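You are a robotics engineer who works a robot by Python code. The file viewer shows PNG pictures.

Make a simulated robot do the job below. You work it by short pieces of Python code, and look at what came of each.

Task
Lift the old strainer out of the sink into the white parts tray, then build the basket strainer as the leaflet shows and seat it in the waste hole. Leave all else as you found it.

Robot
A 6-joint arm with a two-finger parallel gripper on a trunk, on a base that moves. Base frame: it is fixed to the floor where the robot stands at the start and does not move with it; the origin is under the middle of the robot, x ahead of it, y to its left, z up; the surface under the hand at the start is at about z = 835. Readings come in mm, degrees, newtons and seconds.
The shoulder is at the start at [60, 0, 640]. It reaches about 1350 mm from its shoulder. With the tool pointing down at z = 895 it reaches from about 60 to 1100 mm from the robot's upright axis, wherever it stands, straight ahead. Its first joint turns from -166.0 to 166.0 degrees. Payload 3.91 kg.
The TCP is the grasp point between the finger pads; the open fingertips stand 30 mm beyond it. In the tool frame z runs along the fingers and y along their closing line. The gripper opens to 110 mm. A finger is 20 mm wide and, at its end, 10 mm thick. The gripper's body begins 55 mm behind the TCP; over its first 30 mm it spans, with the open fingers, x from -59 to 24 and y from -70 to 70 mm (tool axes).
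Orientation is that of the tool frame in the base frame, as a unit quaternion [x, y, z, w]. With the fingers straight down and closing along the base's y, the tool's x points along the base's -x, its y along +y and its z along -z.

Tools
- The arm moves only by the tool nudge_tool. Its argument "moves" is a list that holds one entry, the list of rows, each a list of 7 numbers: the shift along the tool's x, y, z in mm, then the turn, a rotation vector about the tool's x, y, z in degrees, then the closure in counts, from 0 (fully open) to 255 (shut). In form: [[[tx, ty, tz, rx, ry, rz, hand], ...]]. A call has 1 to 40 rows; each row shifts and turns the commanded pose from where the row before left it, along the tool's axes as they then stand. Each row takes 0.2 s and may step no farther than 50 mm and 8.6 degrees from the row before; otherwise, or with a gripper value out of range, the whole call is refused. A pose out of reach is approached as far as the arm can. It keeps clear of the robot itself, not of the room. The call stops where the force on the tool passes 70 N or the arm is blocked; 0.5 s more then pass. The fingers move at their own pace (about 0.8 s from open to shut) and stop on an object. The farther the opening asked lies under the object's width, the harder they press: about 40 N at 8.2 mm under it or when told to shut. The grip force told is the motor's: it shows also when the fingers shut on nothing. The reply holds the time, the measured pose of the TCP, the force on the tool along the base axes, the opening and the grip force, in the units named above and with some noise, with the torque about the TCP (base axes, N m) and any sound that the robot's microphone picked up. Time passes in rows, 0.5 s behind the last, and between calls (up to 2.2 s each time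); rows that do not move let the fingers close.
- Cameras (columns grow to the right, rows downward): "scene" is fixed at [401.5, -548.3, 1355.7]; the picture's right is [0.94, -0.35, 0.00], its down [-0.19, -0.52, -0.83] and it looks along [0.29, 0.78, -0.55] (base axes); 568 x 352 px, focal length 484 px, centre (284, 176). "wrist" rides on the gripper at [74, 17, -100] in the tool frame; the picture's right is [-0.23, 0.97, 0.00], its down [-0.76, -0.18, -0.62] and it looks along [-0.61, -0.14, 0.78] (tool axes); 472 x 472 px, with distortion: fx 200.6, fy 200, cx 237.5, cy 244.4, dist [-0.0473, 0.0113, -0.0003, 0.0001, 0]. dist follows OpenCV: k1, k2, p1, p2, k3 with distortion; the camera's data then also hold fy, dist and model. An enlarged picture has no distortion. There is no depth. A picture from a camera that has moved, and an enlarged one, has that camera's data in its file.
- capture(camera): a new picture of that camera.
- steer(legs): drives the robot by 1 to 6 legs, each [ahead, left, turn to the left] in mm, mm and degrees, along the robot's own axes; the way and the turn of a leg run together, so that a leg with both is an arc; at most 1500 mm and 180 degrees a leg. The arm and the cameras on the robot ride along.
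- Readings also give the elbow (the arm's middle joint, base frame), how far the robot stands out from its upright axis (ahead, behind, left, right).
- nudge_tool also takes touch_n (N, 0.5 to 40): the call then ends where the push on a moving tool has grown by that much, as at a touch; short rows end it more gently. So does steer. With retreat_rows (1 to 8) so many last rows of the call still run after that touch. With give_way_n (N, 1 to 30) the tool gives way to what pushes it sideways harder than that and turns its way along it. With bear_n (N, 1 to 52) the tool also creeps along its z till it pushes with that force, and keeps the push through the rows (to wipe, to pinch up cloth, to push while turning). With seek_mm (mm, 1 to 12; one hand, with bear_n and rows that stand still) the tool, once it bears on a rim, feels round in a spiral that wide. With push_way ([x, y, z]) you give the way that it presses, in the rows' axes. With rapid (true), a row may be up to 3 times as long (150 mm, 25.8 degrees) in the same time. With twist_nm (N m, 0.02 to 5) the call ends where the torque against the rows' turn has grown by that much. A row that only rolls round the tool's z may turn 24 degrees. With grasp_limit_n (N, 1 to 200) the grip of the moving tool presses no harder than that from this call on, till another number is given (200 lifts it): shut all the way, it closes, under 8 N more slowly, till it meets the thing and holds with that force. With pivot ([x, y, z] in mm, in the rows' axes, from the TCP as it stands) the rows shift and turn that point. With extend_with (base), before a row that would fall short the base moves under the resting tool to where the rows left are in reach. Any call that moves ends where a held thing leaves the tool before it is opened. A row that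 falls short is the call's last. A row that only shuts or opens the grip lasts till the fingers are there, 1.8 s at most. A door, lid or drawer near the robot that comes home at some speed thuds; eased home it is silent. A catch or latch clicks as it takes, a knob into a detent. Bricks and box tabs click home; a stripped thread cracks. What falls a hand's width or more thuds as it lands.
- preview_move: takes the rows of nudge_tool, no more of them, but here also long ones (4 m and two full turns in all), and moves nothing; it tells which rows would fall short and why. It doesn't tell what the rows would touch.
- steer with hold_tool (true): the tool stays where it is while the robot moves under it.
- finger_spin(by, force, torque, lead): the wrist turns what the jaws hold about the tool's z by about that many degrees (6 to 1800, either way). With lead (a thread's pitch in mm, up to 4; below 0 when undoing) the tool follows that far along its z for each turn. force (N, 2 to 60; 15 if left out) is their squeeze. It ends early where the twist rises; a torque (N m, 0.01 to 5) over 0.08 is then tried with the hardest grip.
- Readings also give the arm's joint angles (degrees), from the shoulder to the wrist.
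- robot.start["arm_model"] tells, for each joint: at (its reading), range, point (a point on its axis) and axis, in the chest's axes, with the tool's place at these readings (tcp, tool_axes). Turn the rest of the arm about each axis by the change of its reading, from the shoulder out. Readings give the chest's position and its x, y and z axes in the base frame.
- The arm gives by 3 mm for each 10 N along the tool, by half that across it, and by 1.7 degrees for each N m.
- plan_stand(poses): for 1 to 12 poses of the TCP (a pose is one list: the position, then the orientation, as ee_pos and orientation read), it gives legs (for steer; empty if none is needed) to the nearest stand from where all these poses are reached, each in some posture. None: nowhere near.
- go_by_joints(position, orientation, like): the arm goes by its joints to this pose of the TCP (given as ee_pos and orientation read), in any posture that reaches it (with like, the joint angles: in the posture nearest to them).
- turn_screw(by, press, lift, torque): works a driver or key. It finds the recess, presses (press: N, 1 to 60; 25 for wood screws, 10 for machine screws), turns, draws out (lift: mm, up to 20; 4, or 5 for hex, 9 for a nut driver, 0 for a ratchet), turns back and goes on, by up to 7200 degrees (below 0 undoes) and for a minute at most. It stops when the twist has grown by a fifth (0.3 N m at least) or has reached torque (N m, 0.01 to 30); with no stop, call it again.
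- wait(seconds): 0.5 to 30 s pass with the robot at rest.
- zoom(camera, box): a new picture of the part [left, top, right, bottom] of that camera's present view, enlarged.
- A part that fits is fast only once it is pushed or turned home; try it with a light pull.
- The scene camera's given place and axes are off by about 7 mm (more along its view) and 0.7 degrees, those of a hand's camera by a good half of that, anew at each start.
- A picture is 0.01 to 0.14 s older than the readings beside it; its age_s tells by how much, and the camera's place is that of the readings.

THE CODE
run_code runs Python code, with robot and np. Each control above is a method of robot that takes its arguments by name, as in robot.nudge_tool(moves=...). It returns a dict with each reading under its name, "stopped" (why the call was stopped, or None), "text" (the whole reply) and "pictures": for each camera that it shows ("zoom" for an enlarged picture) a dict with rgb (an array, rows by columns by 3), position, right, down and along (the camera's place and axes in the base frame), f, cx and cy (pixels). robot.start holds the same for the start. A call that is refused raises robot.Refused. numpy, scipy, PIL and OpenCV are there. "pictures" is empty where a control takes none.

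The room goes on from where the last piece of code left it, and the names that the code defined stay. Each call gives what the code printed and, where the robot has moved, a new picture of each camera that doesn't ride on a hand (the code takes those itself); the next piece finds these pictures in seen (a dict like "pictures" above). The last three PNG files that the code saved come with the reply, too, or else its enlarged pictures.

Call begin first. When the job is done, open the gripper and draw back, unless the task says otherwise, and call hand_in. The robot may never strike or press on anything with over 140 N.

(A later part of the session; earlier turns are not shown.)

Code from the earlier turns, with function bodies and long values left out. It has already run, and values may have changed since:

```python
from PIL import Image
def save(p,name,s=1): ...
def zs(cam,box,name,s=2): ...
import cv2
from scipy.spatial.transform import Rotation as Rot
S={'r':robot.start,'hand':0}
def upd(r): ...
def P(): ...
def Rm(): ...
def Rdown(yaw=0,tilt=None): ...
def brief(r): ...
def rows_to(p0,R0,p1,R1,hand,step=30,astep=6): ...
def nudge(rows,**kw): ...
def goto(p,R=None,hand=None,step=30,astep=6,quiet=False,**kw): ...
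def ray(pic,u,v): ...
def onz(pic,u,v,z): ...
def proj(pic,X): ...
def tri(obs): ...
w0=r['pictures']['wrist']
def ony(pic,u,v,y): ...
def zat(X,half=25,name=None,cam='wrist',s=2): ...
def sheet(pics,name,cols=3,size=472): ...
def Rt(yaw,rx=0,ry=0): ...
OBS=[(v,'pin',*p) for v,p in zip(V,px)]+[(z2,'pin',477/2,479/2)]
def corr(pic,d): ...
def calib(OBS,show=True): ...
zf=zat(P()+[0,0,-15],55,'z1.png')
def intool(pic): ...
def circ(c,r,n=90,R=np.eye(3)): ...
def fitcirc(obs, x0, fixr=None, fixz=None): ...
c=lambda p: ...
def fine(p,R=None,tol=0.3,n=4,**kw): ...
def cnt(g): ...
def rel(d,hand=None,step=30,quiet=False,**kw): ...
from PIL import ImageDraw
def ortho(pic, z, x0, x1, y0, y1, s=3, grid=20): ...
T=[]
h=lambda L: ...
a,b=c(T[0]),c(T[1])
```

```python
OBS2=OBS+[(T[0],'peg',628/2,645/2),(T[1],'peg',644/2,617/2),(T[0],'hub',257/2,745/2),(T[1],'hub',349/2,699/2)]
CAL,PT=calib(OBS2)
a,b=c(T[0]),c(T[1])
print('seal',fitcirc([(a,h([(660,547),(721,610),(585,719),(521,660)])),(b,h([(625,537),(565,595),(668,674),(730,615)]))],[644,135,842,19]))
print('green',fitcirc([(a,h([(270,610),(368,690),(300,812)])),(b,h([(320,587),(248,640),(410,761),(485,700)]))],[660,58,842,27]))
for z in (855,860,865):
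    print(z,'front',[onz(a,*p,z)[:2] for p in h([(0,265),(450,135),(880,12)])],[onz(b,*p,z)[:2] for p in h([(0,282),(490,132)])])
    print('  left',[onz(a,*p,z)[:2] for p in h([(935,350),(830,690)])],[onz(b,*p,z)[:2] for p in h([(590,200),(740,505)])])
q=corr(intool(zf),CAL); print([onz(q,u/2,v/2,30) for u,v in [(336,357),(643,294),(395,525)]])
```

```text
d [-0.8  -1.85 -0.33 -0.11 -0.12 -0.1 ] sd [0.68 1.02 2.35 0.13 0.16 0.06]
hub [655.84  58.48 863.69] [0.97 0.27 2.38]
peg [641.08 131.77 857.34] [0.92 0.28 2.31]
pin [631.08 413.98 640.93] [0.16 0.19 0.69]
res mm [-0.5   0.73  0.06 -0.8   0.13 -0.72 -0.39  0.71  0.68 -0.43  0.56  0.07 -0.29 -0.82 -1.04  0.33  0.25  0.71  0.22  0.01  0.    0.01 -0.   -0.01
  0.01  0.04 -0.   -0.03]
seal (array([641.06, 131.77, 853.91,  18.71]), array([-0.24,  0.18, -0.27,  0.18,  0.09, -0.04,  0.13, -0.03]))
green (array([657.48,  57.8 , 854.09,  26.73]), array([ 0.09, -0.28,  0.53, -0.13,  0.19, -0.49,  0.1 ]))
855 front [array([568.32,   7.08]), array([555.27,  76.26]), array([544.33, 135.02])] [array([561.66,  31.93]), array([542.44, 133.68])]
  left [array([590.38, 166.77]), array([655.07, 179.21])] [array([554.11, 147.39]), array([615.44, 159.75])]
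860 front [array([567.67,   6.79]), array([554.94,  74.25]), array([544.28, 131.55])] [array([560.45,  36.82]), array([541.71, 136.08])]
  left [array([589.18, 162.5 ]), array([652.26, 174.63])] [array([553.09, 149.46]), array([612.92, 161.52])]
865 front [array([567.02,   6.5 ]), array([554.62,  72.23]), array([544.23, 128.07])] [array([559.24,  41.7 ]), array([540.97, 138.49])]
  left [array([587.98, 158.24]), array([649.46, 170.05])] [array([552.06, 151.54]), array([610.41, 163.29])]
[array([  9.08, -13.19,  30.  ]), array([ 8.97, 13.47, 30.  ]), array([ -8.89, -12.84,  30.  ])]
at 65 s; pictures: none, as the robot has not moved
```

```python
r=goto([594.4,90,960],Rdown(10),step=25)
r=goto([594.4,90,920],Rdown(10),step=10)
for d in [(0,0.5,0)]*5+[(0,-0.5,0)]*5+[(0.5,0,0)]*4+[(-0.5,0,0)]*4+[(0,0,0)]*2:
    p=P(); r=rel(d,quiet=True); print(d,P()-p,P(),Rm()[:2,2].round(3))
zz=zat(P()+[0,0,-25],85,'z1.png')
```

```text
t 66.6 p [594.8, 89.0, 958.5] z [-0. -0. -1.] yaw 10.3 F [0.3, 0.3, 0.2] T [0.0, -0.04, 0.01] gap 8.9 gf 25.2 stop None
   | joints allow a turn about the tool's z of: [170.0, -170.0]
t 67.8 p [595.7, 91.3, 921.8] z [-0. -0. -1.] yaw 10.3 F [0.2, 0.4, 0.0] T [0.0, 0.01, 0.02] gap 8.9 gf 24.7 stop None
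   | joints allow a turn about the tool's z of: [170.0, -170.0]
(0, 0.5, 0) [-0.1  0.   0. ] [595.6  91.3 921.8] [-0. -0.]
(0, 0.5, 0) [-0.1  0.5 -1.5] [595.5  91.8 920.3] [-0. -0.]
(0, 0.5, 0) [-0.1  1.4  1.9] [595.4  93.2 922.2] [-0. -0.]
(0, 0.5, 0) [ 0.   0.  -0.1] [595.4  93.2 922.1] [-0. -0.]
(0, 0.5, 0) [ 1.2  1.3 -1.8] [596.6  94.5 920.3] [-0. -0.]
(0, -0.5, 0) [-0.4 -0.2 -0.2] [596.2  94.3 920.1] [-0. -0.]
(0, -0.5, 0) [-1.5 -0.2  0. ] [594.7  94.1 920.1] [-0. -0.]
(0, -0.5, 0) [ 0.5 -0.5 -0.2] [595.2  93.6 919.9] [-0. -0.]
(0, -0.5, 0) [ 0.8 -1.1  0.5] [596.   92.5 920.4] [-0. -0.]
(0, -0.5, 0) [ 0.  -0.1 -0.1] [596.   92.4 920.3] [-0. -0.]
(0.5, 0, 0) [0.  0.  0.1] [596.   92.4 920.4] [-0. -0.]
(0.5, 0, 0) [ 0.1 -0.1 -0.1] [596.1  92.3 920.3] [-0. -0.]
(0.5, 0, 0) [ 1.  -2.1  0.4] [597.1  90.2 920.7] [-0. -0.]
(0.5, 0, 0) [0.5 1.2 0.5] [597.6  91.4 921.2] [-0. -0.]
(-0.5, 0, 0) [-0.1 -0.1  0. ] [597.5  91.3 921.2] [-0. -0.]
(-0.5, 0, 0) [-1.7  0.5 -0.9] [595.8  91.8 920.3] [ 0. -0.]
(-0.5, 0, 0) [ 0.   0.  -0.1] [595.8  91.8 920.2] [-0. -0.]
(-0.5, 0, 0) [-1.8 -2.2  1.9] [594.   89.6 922.1] [ 0. -0.]
(0, 0, 0) [ 0.1  0.1 -0.1] [594.1  89.7 922. ] [-0. -0.]
(0, 0, 0) [ 0.   0.  -0.1] [594.1  89.7 921.9] [-0. -0.]
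at 78 s; pictures: scene, z1.png
```

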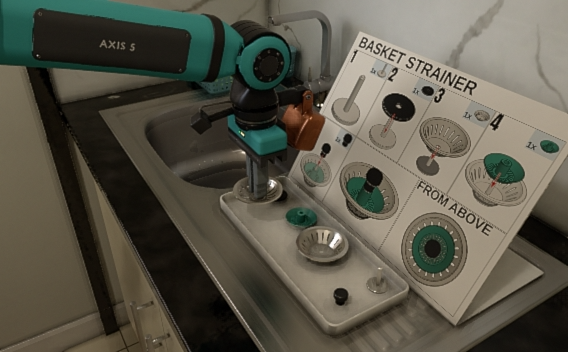

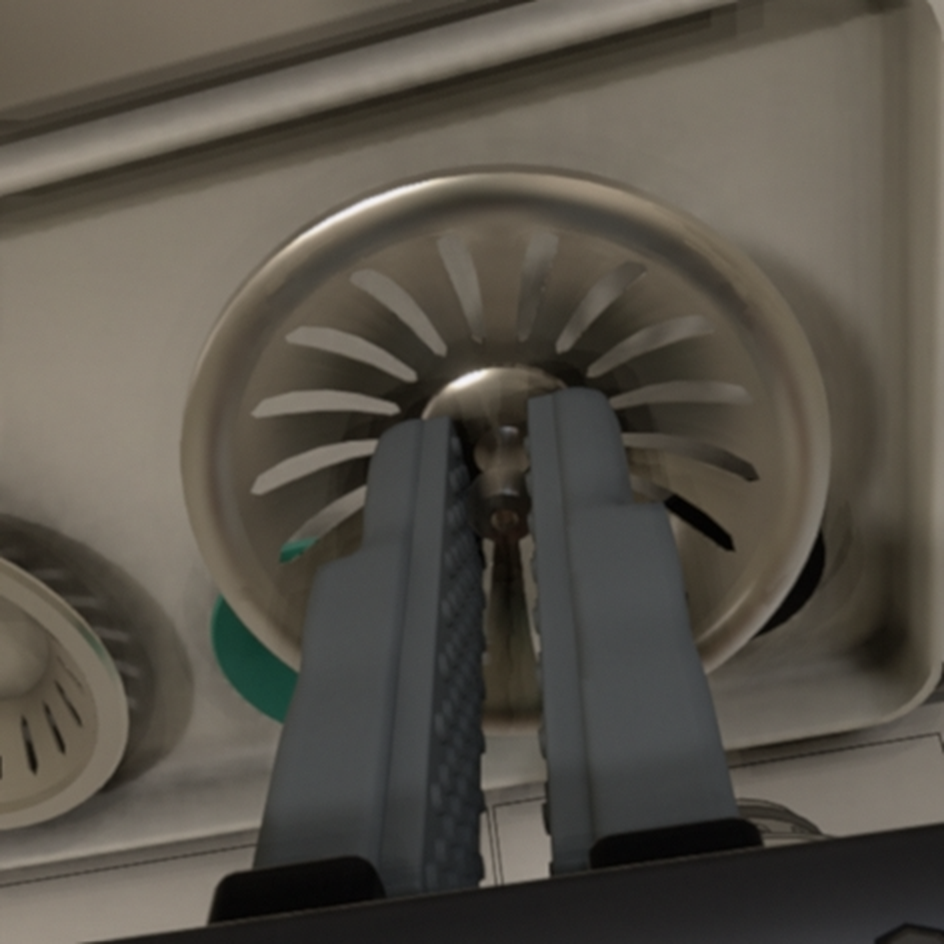

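```python
print(fitcirc([(corr(intool(zz),CAL),h([(182,450),(500,168),(831,450),(300,665),(715,668),(250,290),(760,290)]))],[0,0,22,41.5],fixz=22.5))
S['cp']=np.array([595.4,91.4,920.9]);S['cR']=Rm();S['n']=6
def nudge(rows,contact=False,**kw):
    cp,cR=S['cp'].copy(),S['cR'].copy()
    r=upd(robot.nudge_tool(moves=[rows],**kw)); S['hand']=rows[-1][6]
    for w in rows:
        cp=cp+cR@np.array(w[:3]); cR=cR@Rot.from_rotvec(w[3:6],degrees=True).as_matrix()
    if r['stopped'] or any(k in kw for k in ('bear_n','give_way_n','seek_mm')):
        # aim is no longer known along the way; keep the sideways part
        e=P()-cp; 
        if any(k in kw for k in ('bear_n','give_way_n','seek_mm')) or np.hypot(*e[:2])>2.5: cp=P(); S['n']=1
        else: cp=np.r_[cp[:2]+e[:2]*0.5,P()[2]]; S['n']=2
        cR=Rm()
    elif not contact:
        S['n']=min(S['n']+1,5); a=1/S['n']
        e=P()-cp
        if np.linalg.norm(e)>4: print('  (aim off by',e,')'); a=0.7
        cp=cp+a*e; cR=cR@Rot.from_rotvec(a*Rot.from_matrix(cR.T@Rm()).as_rotvec()).as_matrix()
    S['cp'],S['cR']=cp,cR
    return r
def goto(p,R=None,hand=None,step=30,astep=6,quiet=False,**kw):
    if hand is None: hand=S['hand']
    if R is None: R=S['cR']
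    rows=rows_to(S['cp'],S['cR'],p,R,hand,step,astep)
    while rows:
        r=nudge(rows[:40],**kw); rows=rows[40:]
        if r['stopped']: break
    if not quiet: brief(r)
    return r
def rel(d,hand=None,step=30,quiet=False,**kw):
    return goto(S['cp']+np.array(d,float),S['cR'],hand=hand,step=step,quiet=quiet,**kw)
def brief(r):
    R=Rot.from_quat(r['orientation']).as_matrix()
    print('t',r['clock'],'p',r['ee_pos'],'aim',S['cp'].round(1),'z',(R[:2,2]*57.3).round(1),'yaw',round(float(np.degrees(np.arctan2(-R[0,1],R[1,1]))),1),'F',r['ft_force'],'T',r['torque'],'gap',r['finger_gap'],'gf',r['gripper_force'],'stop',r['stopped'])
    for l in r['text'].split('\n'):
        if not any(l.startswith(k) for k in ['clock','ee_pos','orientation','ft_force','torque','finger_gap','gripper_force','joint angles','elbow','robot x','stands out','chest','joints allow']): 
            if l.strip(): print('   |',l)
r=goto([594.2,90,895],Rdown(10),step=5,touch_n=4)
zz=zat(P()+[0,0,-25],110,'z1.png')
zo=zat(P()+[10,0,-35],40,'z2.png',cam='scene')
```

```text
(array([-1.37,  0.26, 68.99, 42.11]), array([ 0.24,  0.78,  0.03, -0.41,  0.47, -0.26, -0.86]))
t 79.4 p [593.3, 90.3, 894.5] aim [594.   90.1 894.9] z [0.2 0.1] yaw 9.9 F [0.5, 0.3, -0.2] T [0.0, 0.01, 0.01] gap 8.9 gf 24.8 stop None
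at 79 s; pictures: scene, z1.png, z2.png
```

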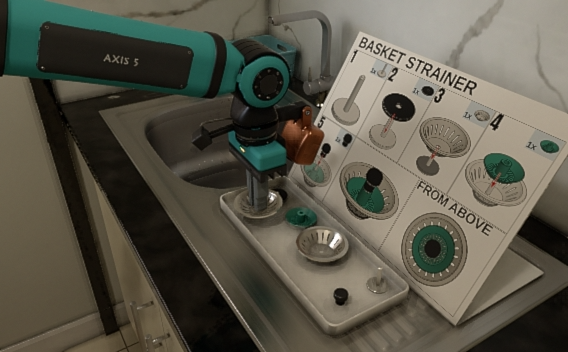

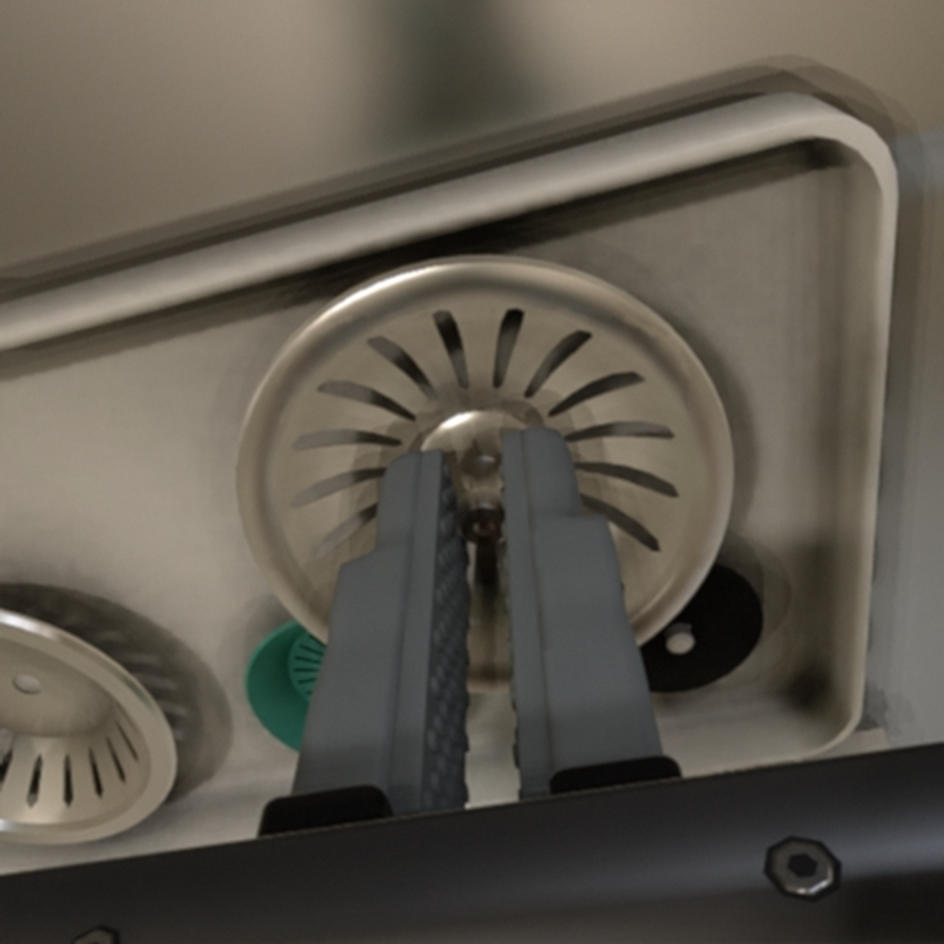

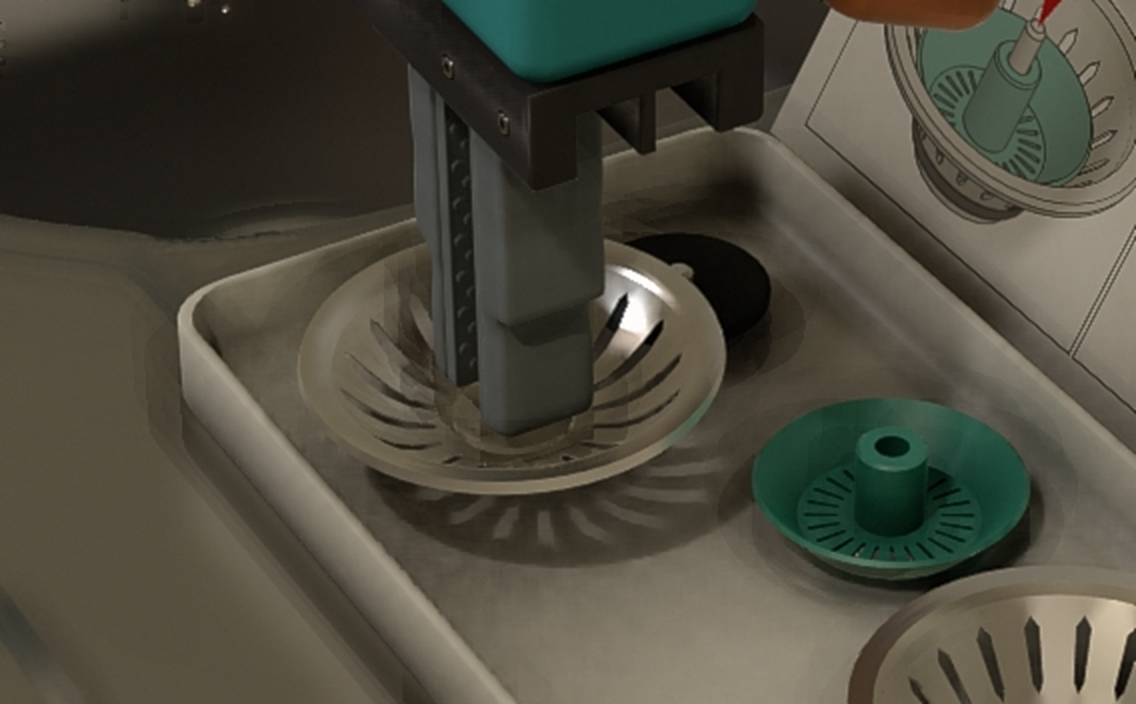

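```python
r=goto([593.2,89.8,876],step=1.5,touch_n=3)
r=upd(robot.wait(seconds=0.5)); brief(r)
zz=zat(P()+[0,0,-25],110,'z1.png')
zo=zat(P()+[10,0,-35],40,'z2.png',cam='scene')
```

```text
t 82.4 p [593.7, 89.3, 880.3] aim [593.5  89.6 880.3] z [0.3 0.1] yaw 9.9 F [1.7, 0.7, 0.5] T [0.06, -0.05, 0.0] gap 8.9 gf 24.5 stop stopped in row 13: the force on the tool changed by as much as was asked; the commanded pose now lies on the row's line, as far along as the tool got
   | stopped in row 13: the force on the tool changed by as much as was asked; the commanded pose now lies on the row's line, as far along as the tool got
t 82.9 p [593.5, 89.2, 880.3] aim [593.5  89.6 880.3] z [0.3 0.1] yaw 9.9 F [2.8, 1.1, -0.2] T [0.02, 0.01, -0.02] gap 8.9 gf 24.8 stop None
   | mean force: [1.38, 1.11, 0.48]
at 83 s; pictures: scene, z1.png, z2.png
```

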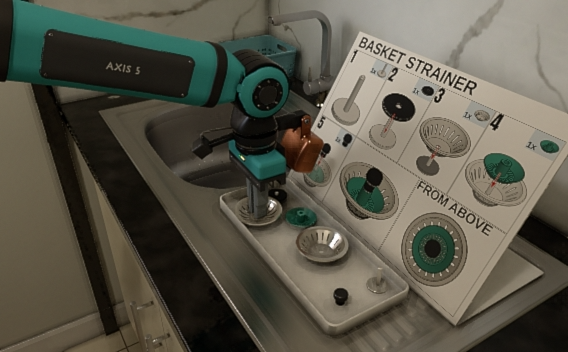

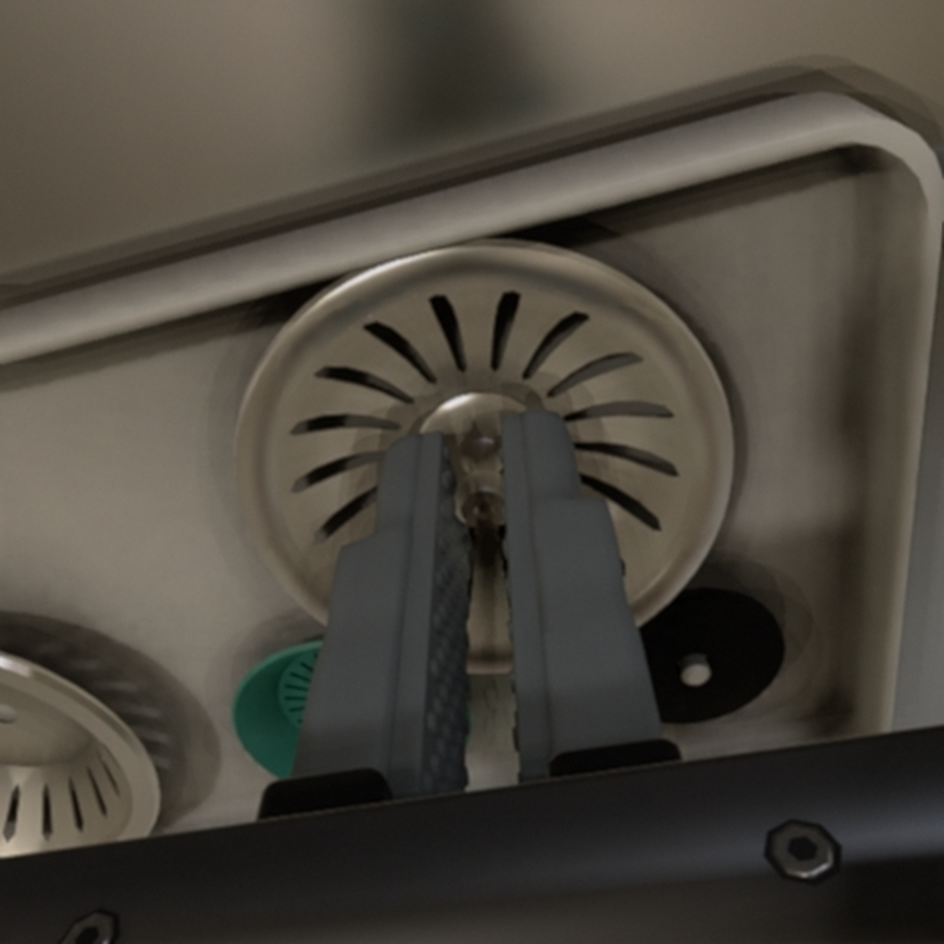

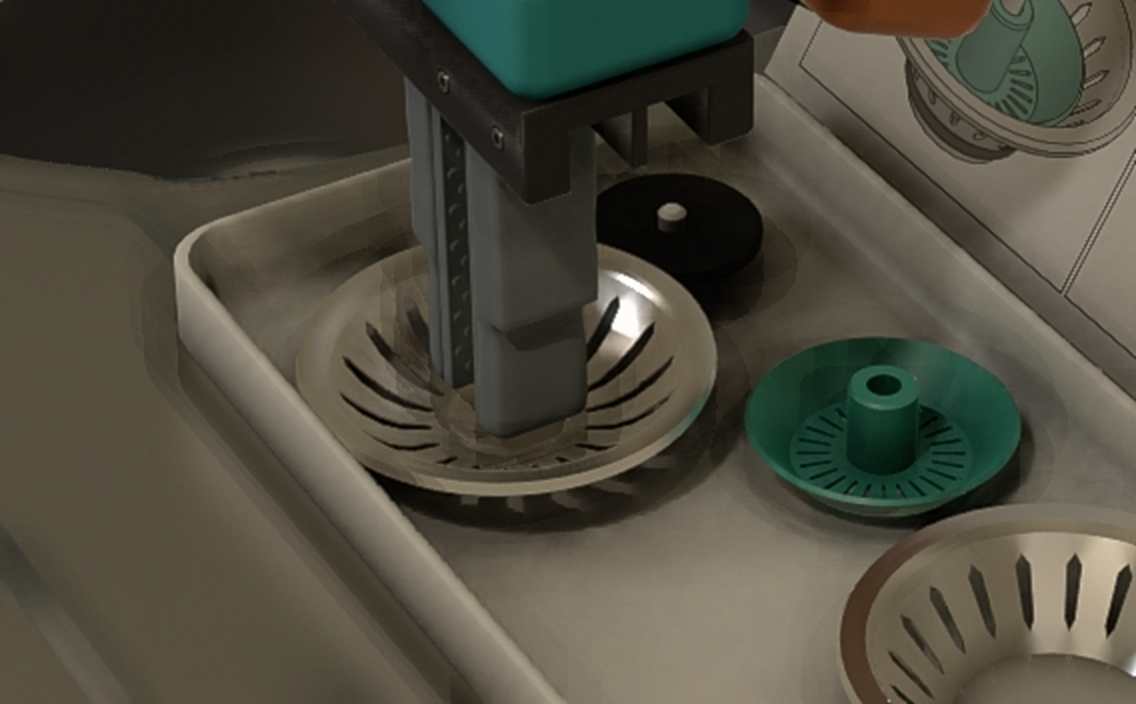

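```python
r=rel([1.2,0.3,0])
r=rel([0,0,-6],step=1,touch_n=3)
r=upd(robot.wait(seconds=0.5)); brief(r)
zo=zat(P()+[10,0,-35],40,'z2.png',cam='scene')
```

```text
t 83.3 p [594.1, 89.3, 880.2] aim [594.5  89.7 880.3] z [0.2 0.1] yaw 9.9 F [0.0, 0.3, 1.4] T [-0.02, 0.0, -0.03] gap 8.9 gf 24.7 stop None
t 84.6 p [595.7, 90.6, 879.7] aim [595.1  90.1 879.7] z [0.3 0.1] yaw 9.9 F [0.0, -1.7, 0.8] T [-0.07, 0.01, -0.02] gap 8.9 gf 24.9 stop stopped in row 4: the force on the tool changed by as much as was asked; the commanded pose now lies on the row's line, as far along as the tool got
   | stopped in row 4: the force on the tool changed by as much as was asked; the commanded pose now lies on the row's line, as far along as the tool got
t 85.1 p [596.1, 90.3, 879.7] aim [595.1  90.1 879.7] z [0.3 0.1] yaw 9.9 F [-1.4, 0.8, 1.2] T [-0.04, 0.07, -0.01] gap 8.9 gf 24.5 stop None
   | mean force: [-0.26, 0.07, 0.44]
at 85 s; pictures: scene, z2.png
```

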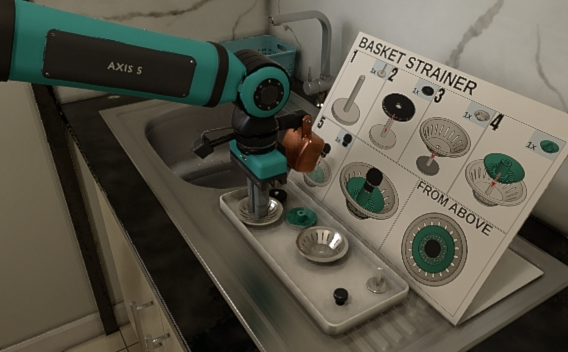

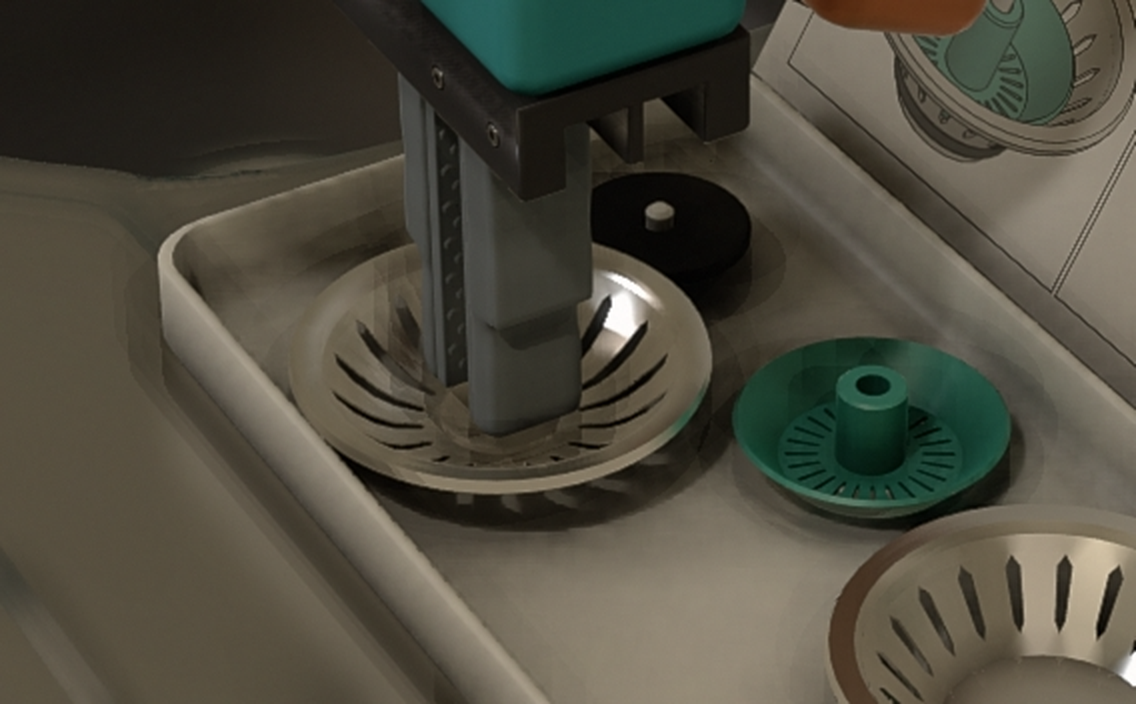

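```python
r=goto([594.0,89.8,880.2],contact=True)
r=nudge([[0,0,0,0,0,0,255]]*2,contact=True); brief(r)
r=nudge([[0,0,0,0,0,0,cnt(13)]]*2,contact=True); brief(r)
r=nudge([[0,0,0,0,0,0,cnt(22)]]*2); brief(r)
r=rel([0,0,25],step=5)
r=goto([600,95,950],Rdown(10),hand=0,step=15)
zz=zat([615,95,850],80,'z1.png')
zo=zat([615,95,850],40,'z2.png',cam='scene')
```

```text
t 85.6 p [593.0, 90.4, 880.1] aim [594.   89.8 880.2] z [0.3 0.1] yaw 9.9 F [-0.1, 0.3, 0.8] T [0.0, 0.01, 0.01] gap 8.9 gf 24.9 stop None
t 86.1 p [593.0, 90.4, 880.1] aim [594.   89.8 880.2] z [0.3 0.1] yaw 9.9 F [0.6, 0.1, -0.1] T [-0.02, -0.03, -0.02] gap 8.9 gf 25.0 stop None
   | mean force: [0.67, -0.03, 0.69]
t 86.9 p [592.6, 90.1, 879.9] aim [594.   89.8 880.2] z [0.2 0.1] yaw 9.9 F [-0.1, 0.0, 0.8] T [-0.02, -0.02, 0.0] gap 13.5 gf 0.2 stop None
   | mean force: [0.1, -0.42, 0.18]
t 87.7 p [593.2, 89.9, 880.4] aim [593.7  89.8 880.3] z [0.2 0.1] yaw 9.9 F [0.2, -0.1, -0.8] T [-0.02, 0.0, -0.02] gap 22.5 gf 0.1 stop None
   | mean force: [-0.2, -0.02, -0.01]
t 89.1 p [592.5, 90.6, 905.6] aim [593.4  90.  905.4] z [0.2 0.1] yaw 9.9 F [-0.4, -0.4, -0.2] T [0.01, -0.01, 0.02] gap 22.5 gf 0.1 stop None
t 90.4 p [598.8, 94.3, 948.9] aim [599.8  94.9 949.8] z [0.1 0.1] yaw 9.9 F [-0.1, -0.4, 0.8] T [0.01, -0.01, 0.03] gap 109.7 gf 0.1 stop None
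at 90 s; pictures: scene, z1.png, z2.png
```

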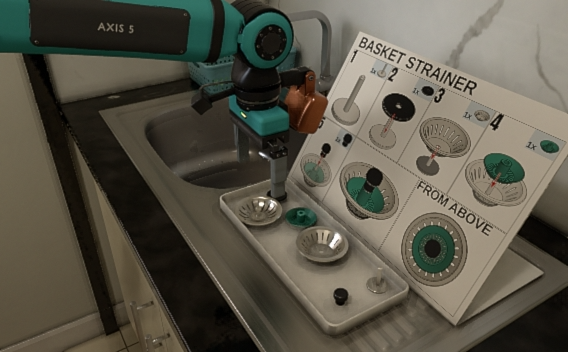

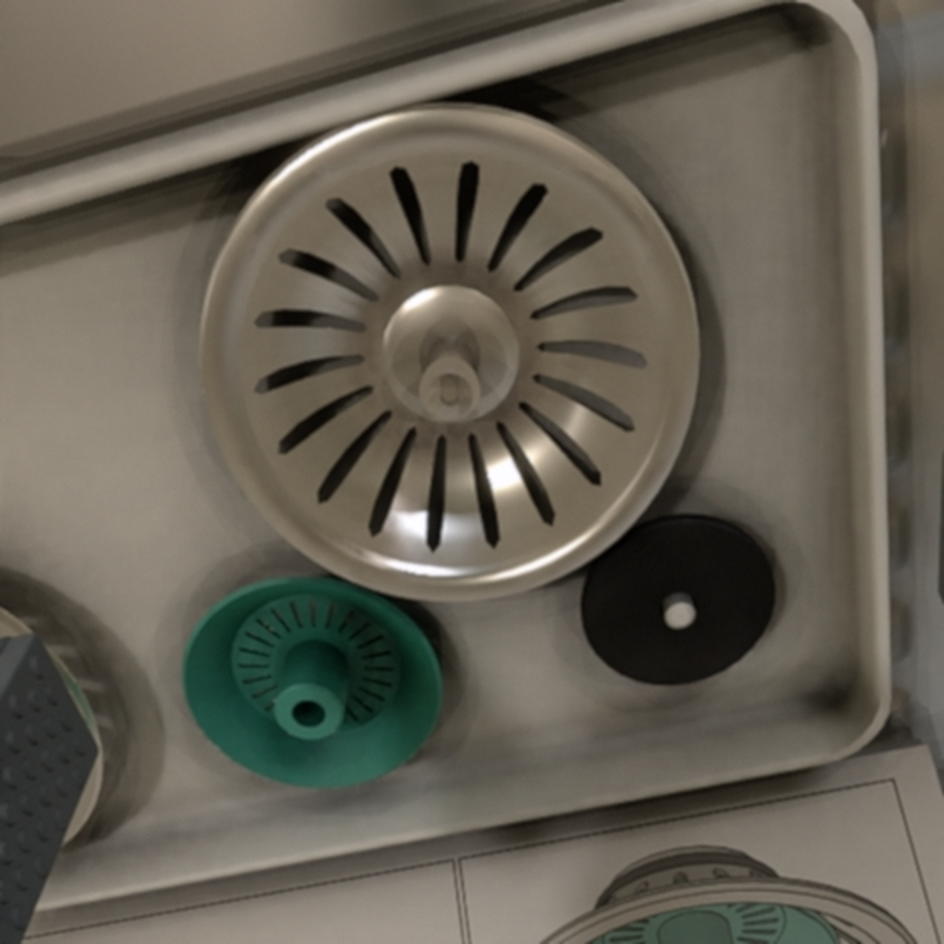

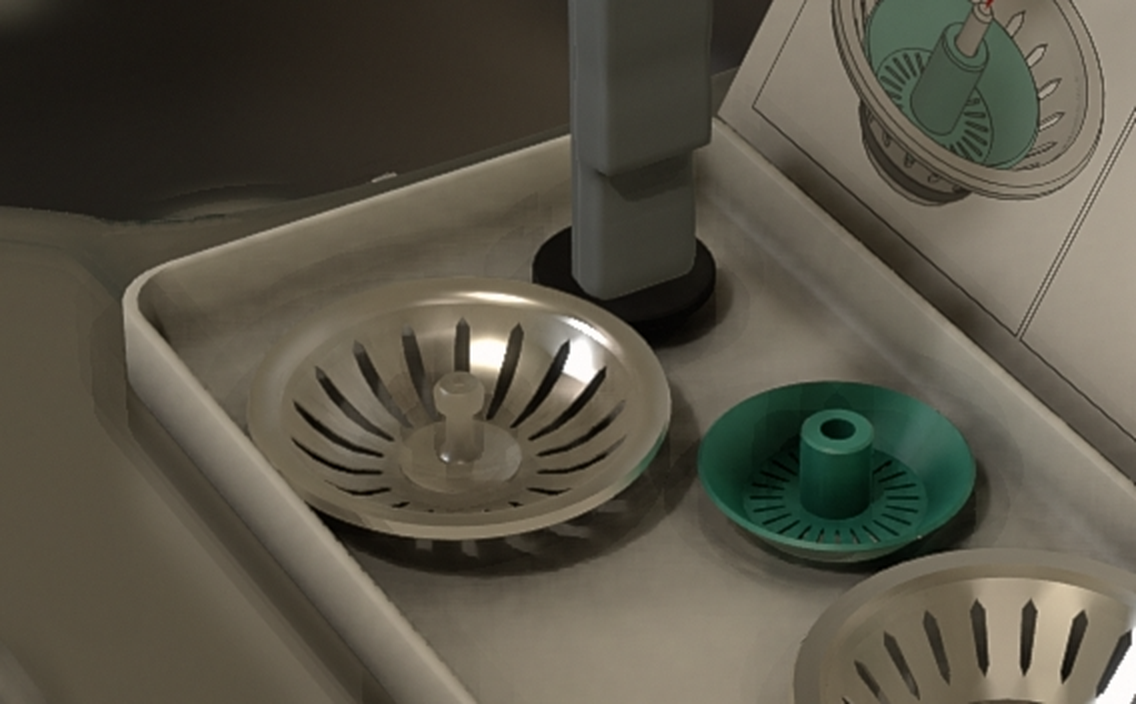

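```python
U0=zz
U=[];UK=[];UB=[]
for p,yaw in [([660,-40,940],10),([660,-130,930],10),([650,-210,930],40),([670,-90,930],-50)]:
    r=goto(p,Rdown(yaw),step=25); upd(robot.wait(seconds=0.5))
    U.append(zat([703,-122,858],39));UK.append(zat([640,-133,850],39));UB.append(zat([660,-28,850],60))
sheet(U,'z1.png',2,700);sheet(UK,'z2.png',2,600);sheet(UB,'z3.png',2,700)
```

```text
t 92.8 p [661.1, -40.1, 938.9] aim [660.2 -40.  939.8] z [0.1 0.1] yaw 9.9 F [0.3, -0.7, 0.3] T [0.02, -0.01, -0.04] gap 109.7 gf 0.1 stop None
t 94.6 p [660.0, -130.6, 930.1] aim [ 660.  -130.1  930. ] z [0.1 0.2] yaw 10.0 F [-0.5, 0.1, -0.3] T [0.03, -0.01, 0.0] gap 109.7 gf 0.0 stop None
t 96.8 p [649.3, -211.4, 930.1] aim [ 649.9 -210.3  930. ] z [0.2 0.1] yaw 40.0 F [-0.6, 0.1, -0.9] T [0.01, -0.01, 0.01] gap 109.7 gf 0.1 stop None
t 100.8 p [670.1, -89.3, 931.4] aim [670.  -89.9 930.3] z [-0.3 -0. ] yaw -50.1 F [-0.5, -0.1, 0.9] T [-0.01, -0.03, 0.02] gap 109.7 gf 0.0 stop None
at 101 s; pictures: scene, z1.png, z2.png, z3.png
```

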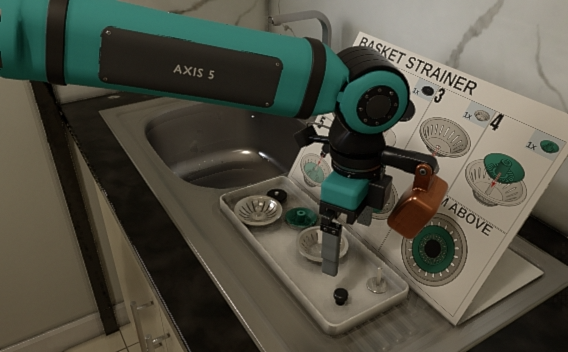

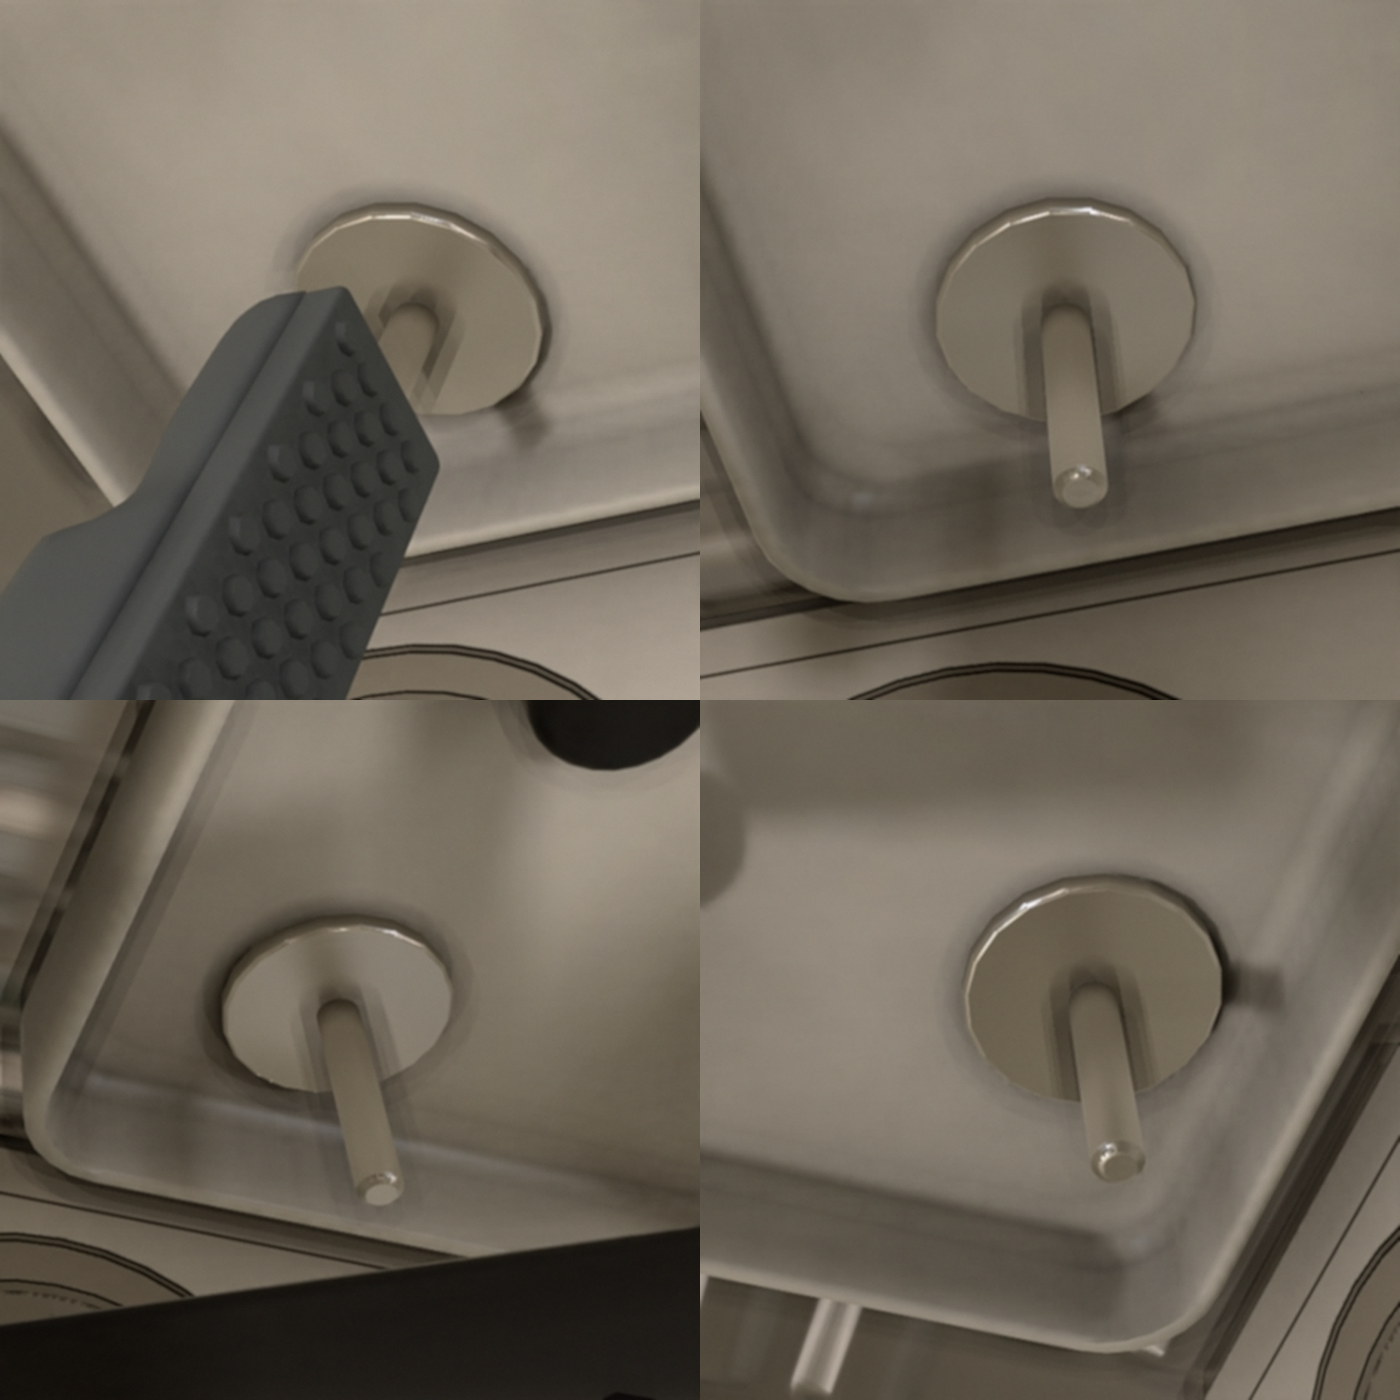

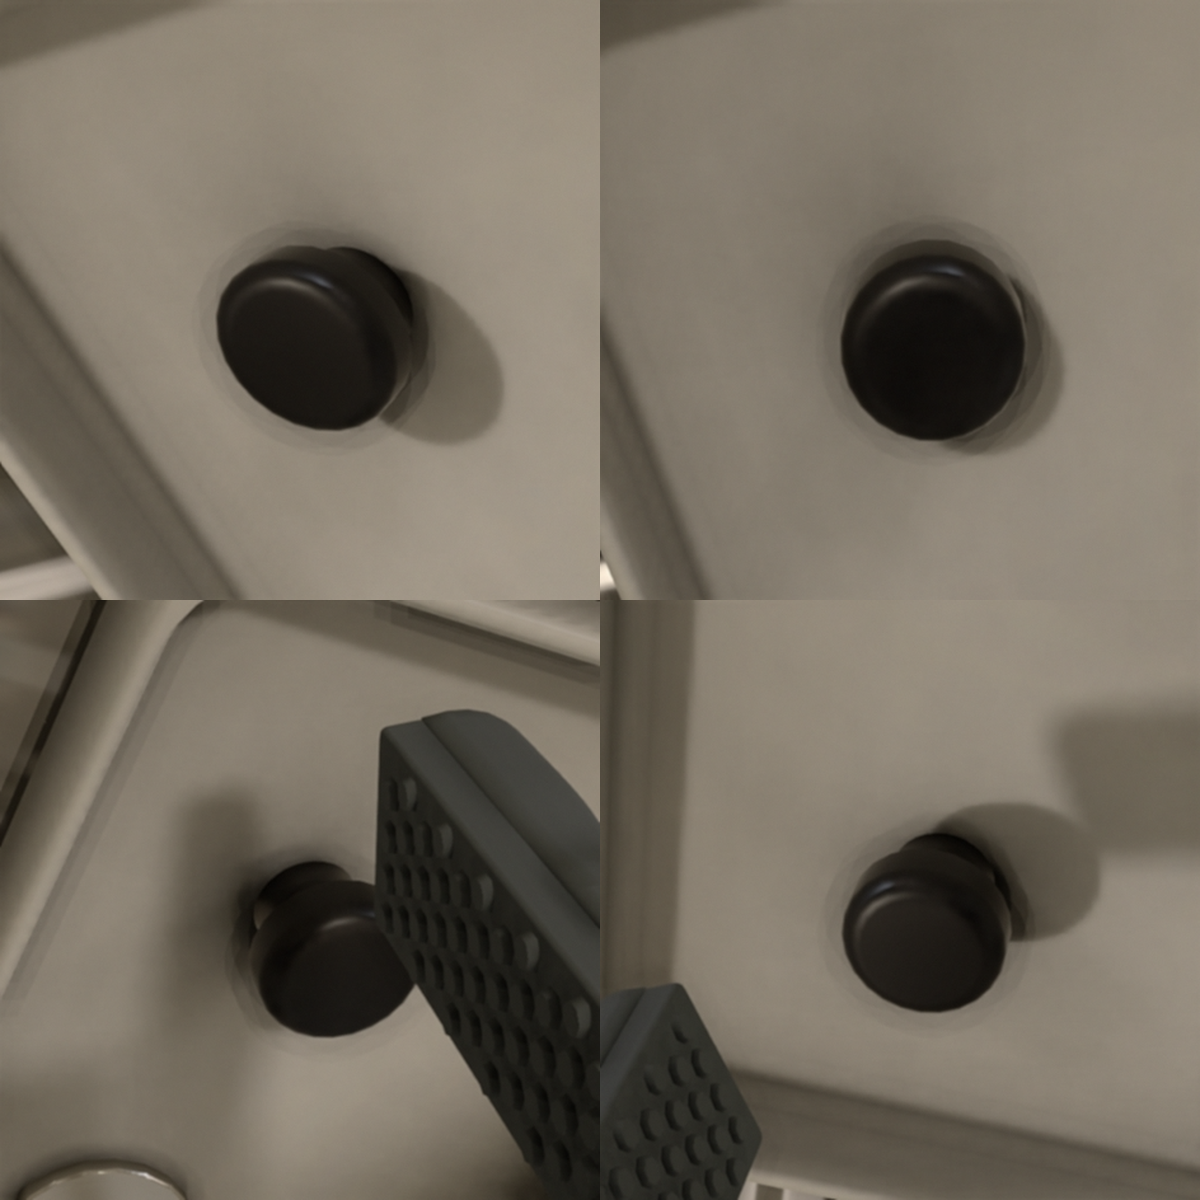

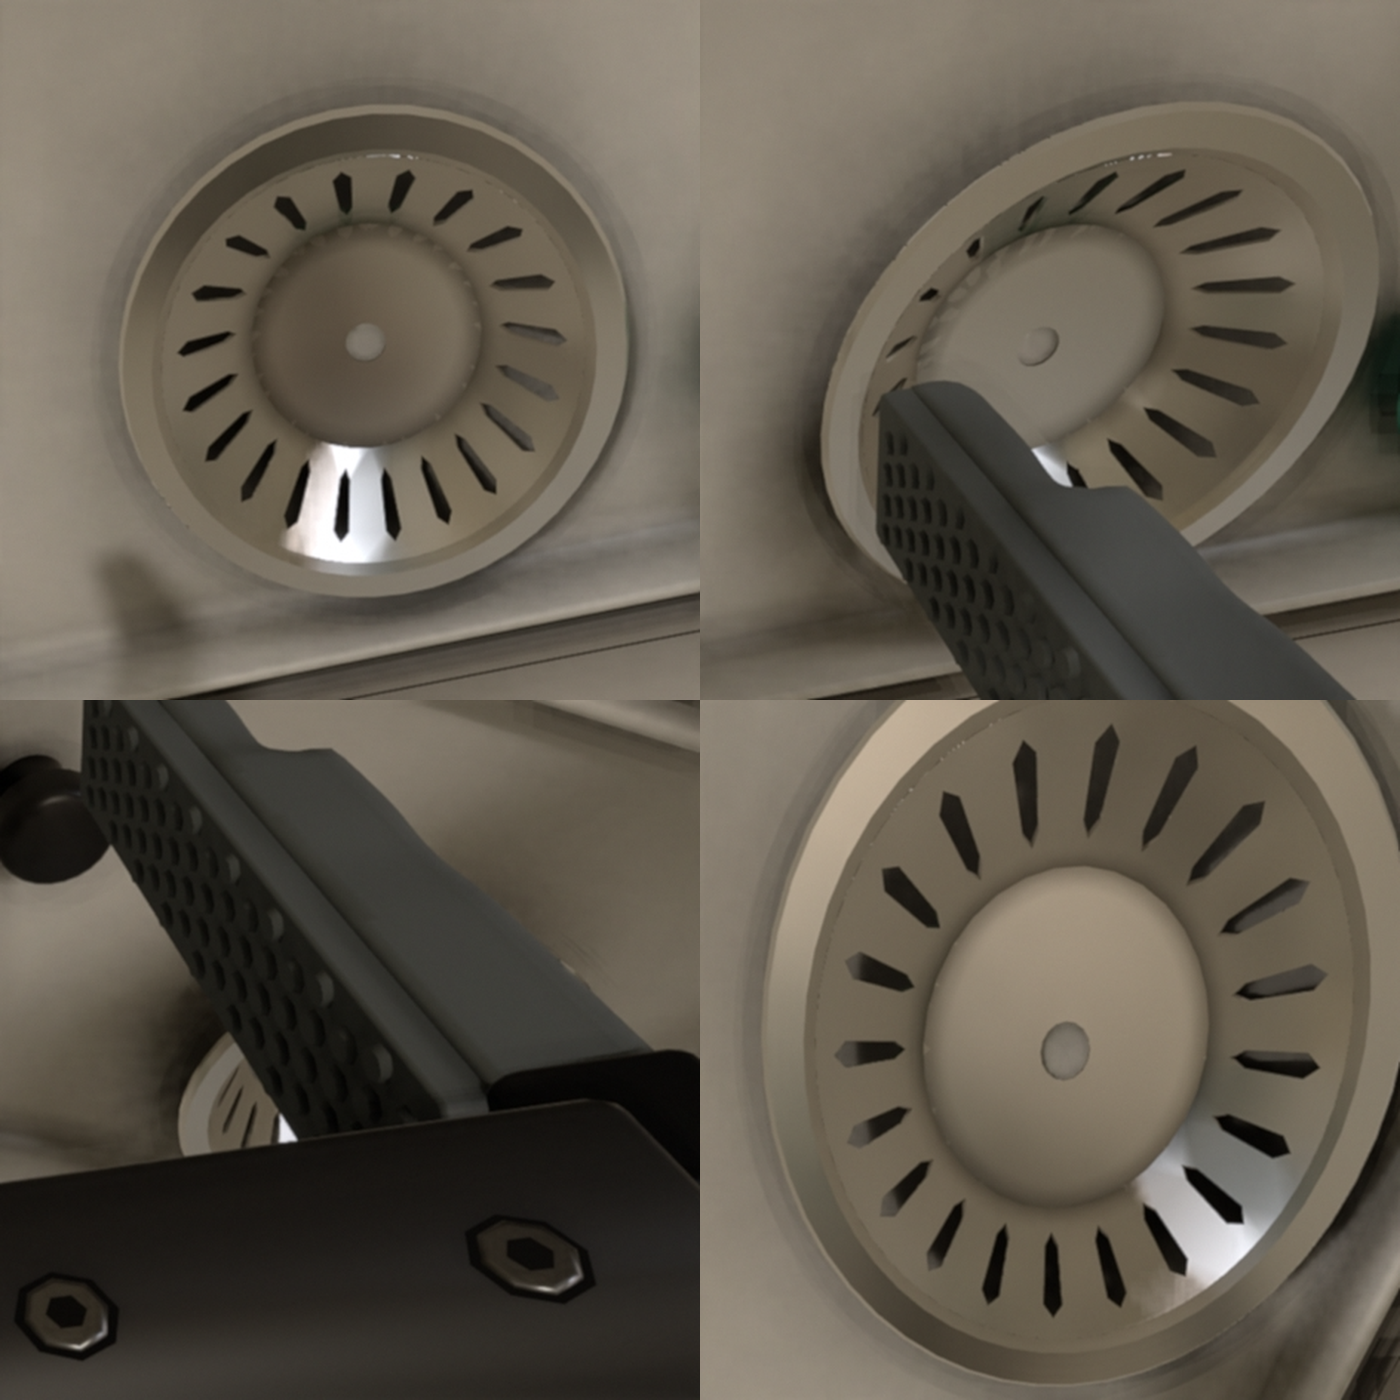

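```python
def sp(L,size): return [((u%size)*472/size,(v%size)*472/size) for u,v in L]
tip=sp([(1079,490),(380,1193),(1119,1165)],700); bh=sp([(365,342),(1038,346),(1066,1051)],700)
OBS3=OBS2+[(U[i+1],'tip',*tip[i]) for i in range(3)]+[(UB[j],'bh',*bh[i]) for i,j in enumerate((0,1,3))]+[(U0,'peg',680/2,615/2),(U0,'hub',308/2,713/2)]
CAL,PT=calib(OBS3)
print('foot',fitcirc([(c(U[1]),sp([(1065,209),(938,315),(1194,305),(1140,400),(990,402)],700)),(c(U[2]),sp([(340,927),(225,1012),(451,990),(290,1088)],700)),(c(U[3]),sp([(1098,889),(968,997),(1220,985),(1050,1095)],700)),(c(U[0]),sp([(385,215),(541,330),(470,413)],700))],[703,-122,842,16]))
print('basket rim',fitcirc([(c(UB[0]),sp([(385,105),(120,365),(628,340),(360,597)],700)),(c(UB[1]),sp([(1205,102),(1378,270),(822,440),(1000,170)],700)),(c(UB[3]),sp([(763,1030),(1070,1384)],700))],[660,-28,860,42]))
print('basket floor',fitcirc([(c(UB[0]),sp([(370,222),(252,340),(481,330),(360,447)],700)),(c(UB[1]),sp([(1090,224),(1164,300)],700)),(c(UB[3]),sp([(925,1040),(1208,1030),(1080,866),(1055,1208)],700))],[660,-28,840,20]))
print('basket hole',fitcirc([(c(UB[0]),sp([(346,342),(384,342),(365,323),(365,361)],700)),(c(UB[3]),sp([(1042,1052),(1090,1050),(1067,1022),(1065,1080)],700))],[660,-28,840,3]))
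print('post dia',[np.linalg.norm(onz(c(U[1]),*sp([(1053,487)],700)[0],z)-onz(c(U[1]),*sp([(1106,483)],700)[0],z)) for z in (PT['tip'][2]-1,)])
print('knob',fitcirc([(c(UK[0]),sp([(218,325),(330,429),(255,392)],600)),(c(UK[1]),sp([(842,348),(1024,342),(935,439)],600)),(c(UK[2]),sp([(325,1037),(262,1005)],600)),(c(UK[3]),sp([(844,930),(930,1011),(1000,968)],600))],[640,-133,858,10]))
a=c(U0)
print('seal',fitcirc([(a,h([(582,605),(775,595),(672,684)])),(c(T[0]),h([(721,610),(585,719),(521,660)])),(c(T[1]),h([(565,595),(668,674)]))],[644,135,842,19]))
print('green',fitcirc([(a,h([(184,680),(443,690),(320,787)])),(c(T[0]),h([(270,610),(368,690),(300,812)])),(c(T[1]),h([(320,587),(248,640),(410,761),(485,700)]))],[660,58,842,27]))
print('hub',fitcirc([(a,h([(274,712),(344,712),(308,741),(309,683)]))],[656,58,842,7],fixz=PT['hub'][2]),fitcirc([(a,h([(292,713),(325,713),(308,727),(308,699)]))],[656,58,842,3],fixz=PT['hub'][2]))
print('old',fitcirc([(a,h([(200,355),(699,345),(450,600),(450,103)]))],[594,90,858,42],fixz=858))
```

```text
d [-1.66 -2.3   2.16 -0.05  0.02 -0.07] sd [0.5  0.77 1.12 0.13 0.12 0.06]
bh [660.65 -26.51 839.41] [0.28 0.31 1.05]
hub [656.88  58.14 860.92] [0.47 0.23 1.24]
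peg [641.92 131.71 854.95] [0.42 0.22 1.22]
pin [630.97 413.79 641.16] [0.17 0.16 0.63]
tip [ 707.28 -120.58  876.  ] [0.33 0.27 1.01]
res mm [-0.45  0.57  0.3  -1.16  0.2  -0.68 -0.07  0.84  0.85 -0.26  0.7   0.03 -0.25 -0.99 -0.86  0.16  0.36  0.66  0.13  0.11  0.09 -0.18  0.12 -0.14
 -0.17 -0.13 -0.11 -0.17  0.78  0.58 -0.27 -0.2  -0.5  -0.06 -0.21  0.62 -0.11 -0.07 -0.13 -0.44 -0.25  0.49  0.37  0.43]
foot (array([ 706.93, -120.58,  842.83,   15.63]), array([ 0.43,  0.74, -0.38, -0.46,  0.03, -0.36, -0.32,  0.43,  0.27, -0.62, -0.68,  0.31, -0.12,  0.33,  0.55, -0.16]))
basket rim (array([660.83, -26.28, 857.35,  41.26]), array([ 0.56, -0.05,  0.25, -0.28, -0.16, -0.25,  0.14, -0.59,  0.07,  0.32]))
basket floor (array([660.65, -26.37, 838.64,  20.2 ]), array([ 0.39, -0.27,  0.33, -0.38, -0.32,  0.18, -0.11, -0.01, -0.37,  0.54]))
basket hole (array([661.21, -26.49, 836.8 ,   3.46]), array([-0.38,  0.25,  0.13, -0.1 ,  0.09, -0.06, -0.28,  0.36]))
post dia [np.float64(5.7909295121402256)]
knob (array([ 641.89, -130.94,  858.41,   10.11]), array([ 0.2 , -0.68, -0.85,  0.43, -0.24, -0.41,  0.84,  0.16, -0.24,  0.51,  0.3 ]))
seal (array([641.75, 131.9 , 851.2 ,  18.93]), array([-0.23,  0.06, -0.47, -0.04,  0.02,  0.12,  0.1 ,  0.42]))
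green (array([658.08,  57.95, 851.65,  26.47]), array([ 0.29,  0.18, -1.23, -0.1 , -0.47,  0.97, -0.29,  0.36,  0.07,  0.23]))
hub (array([656.25,  58.07, 842.  ,   7.1 ]), array([-0.1, -0.1,  0.1,  0.1])) (array([656.38,  57.94, 849.3 ,   3.39]), array([-0.09, -0.09,  0.09,  0.09]))
old (array([592.59,  90.55, 858.02,  41.23]), array([-0., -0.,  0.,  0.]))
at 101 s; pictures: none, as the robot has not moved
```

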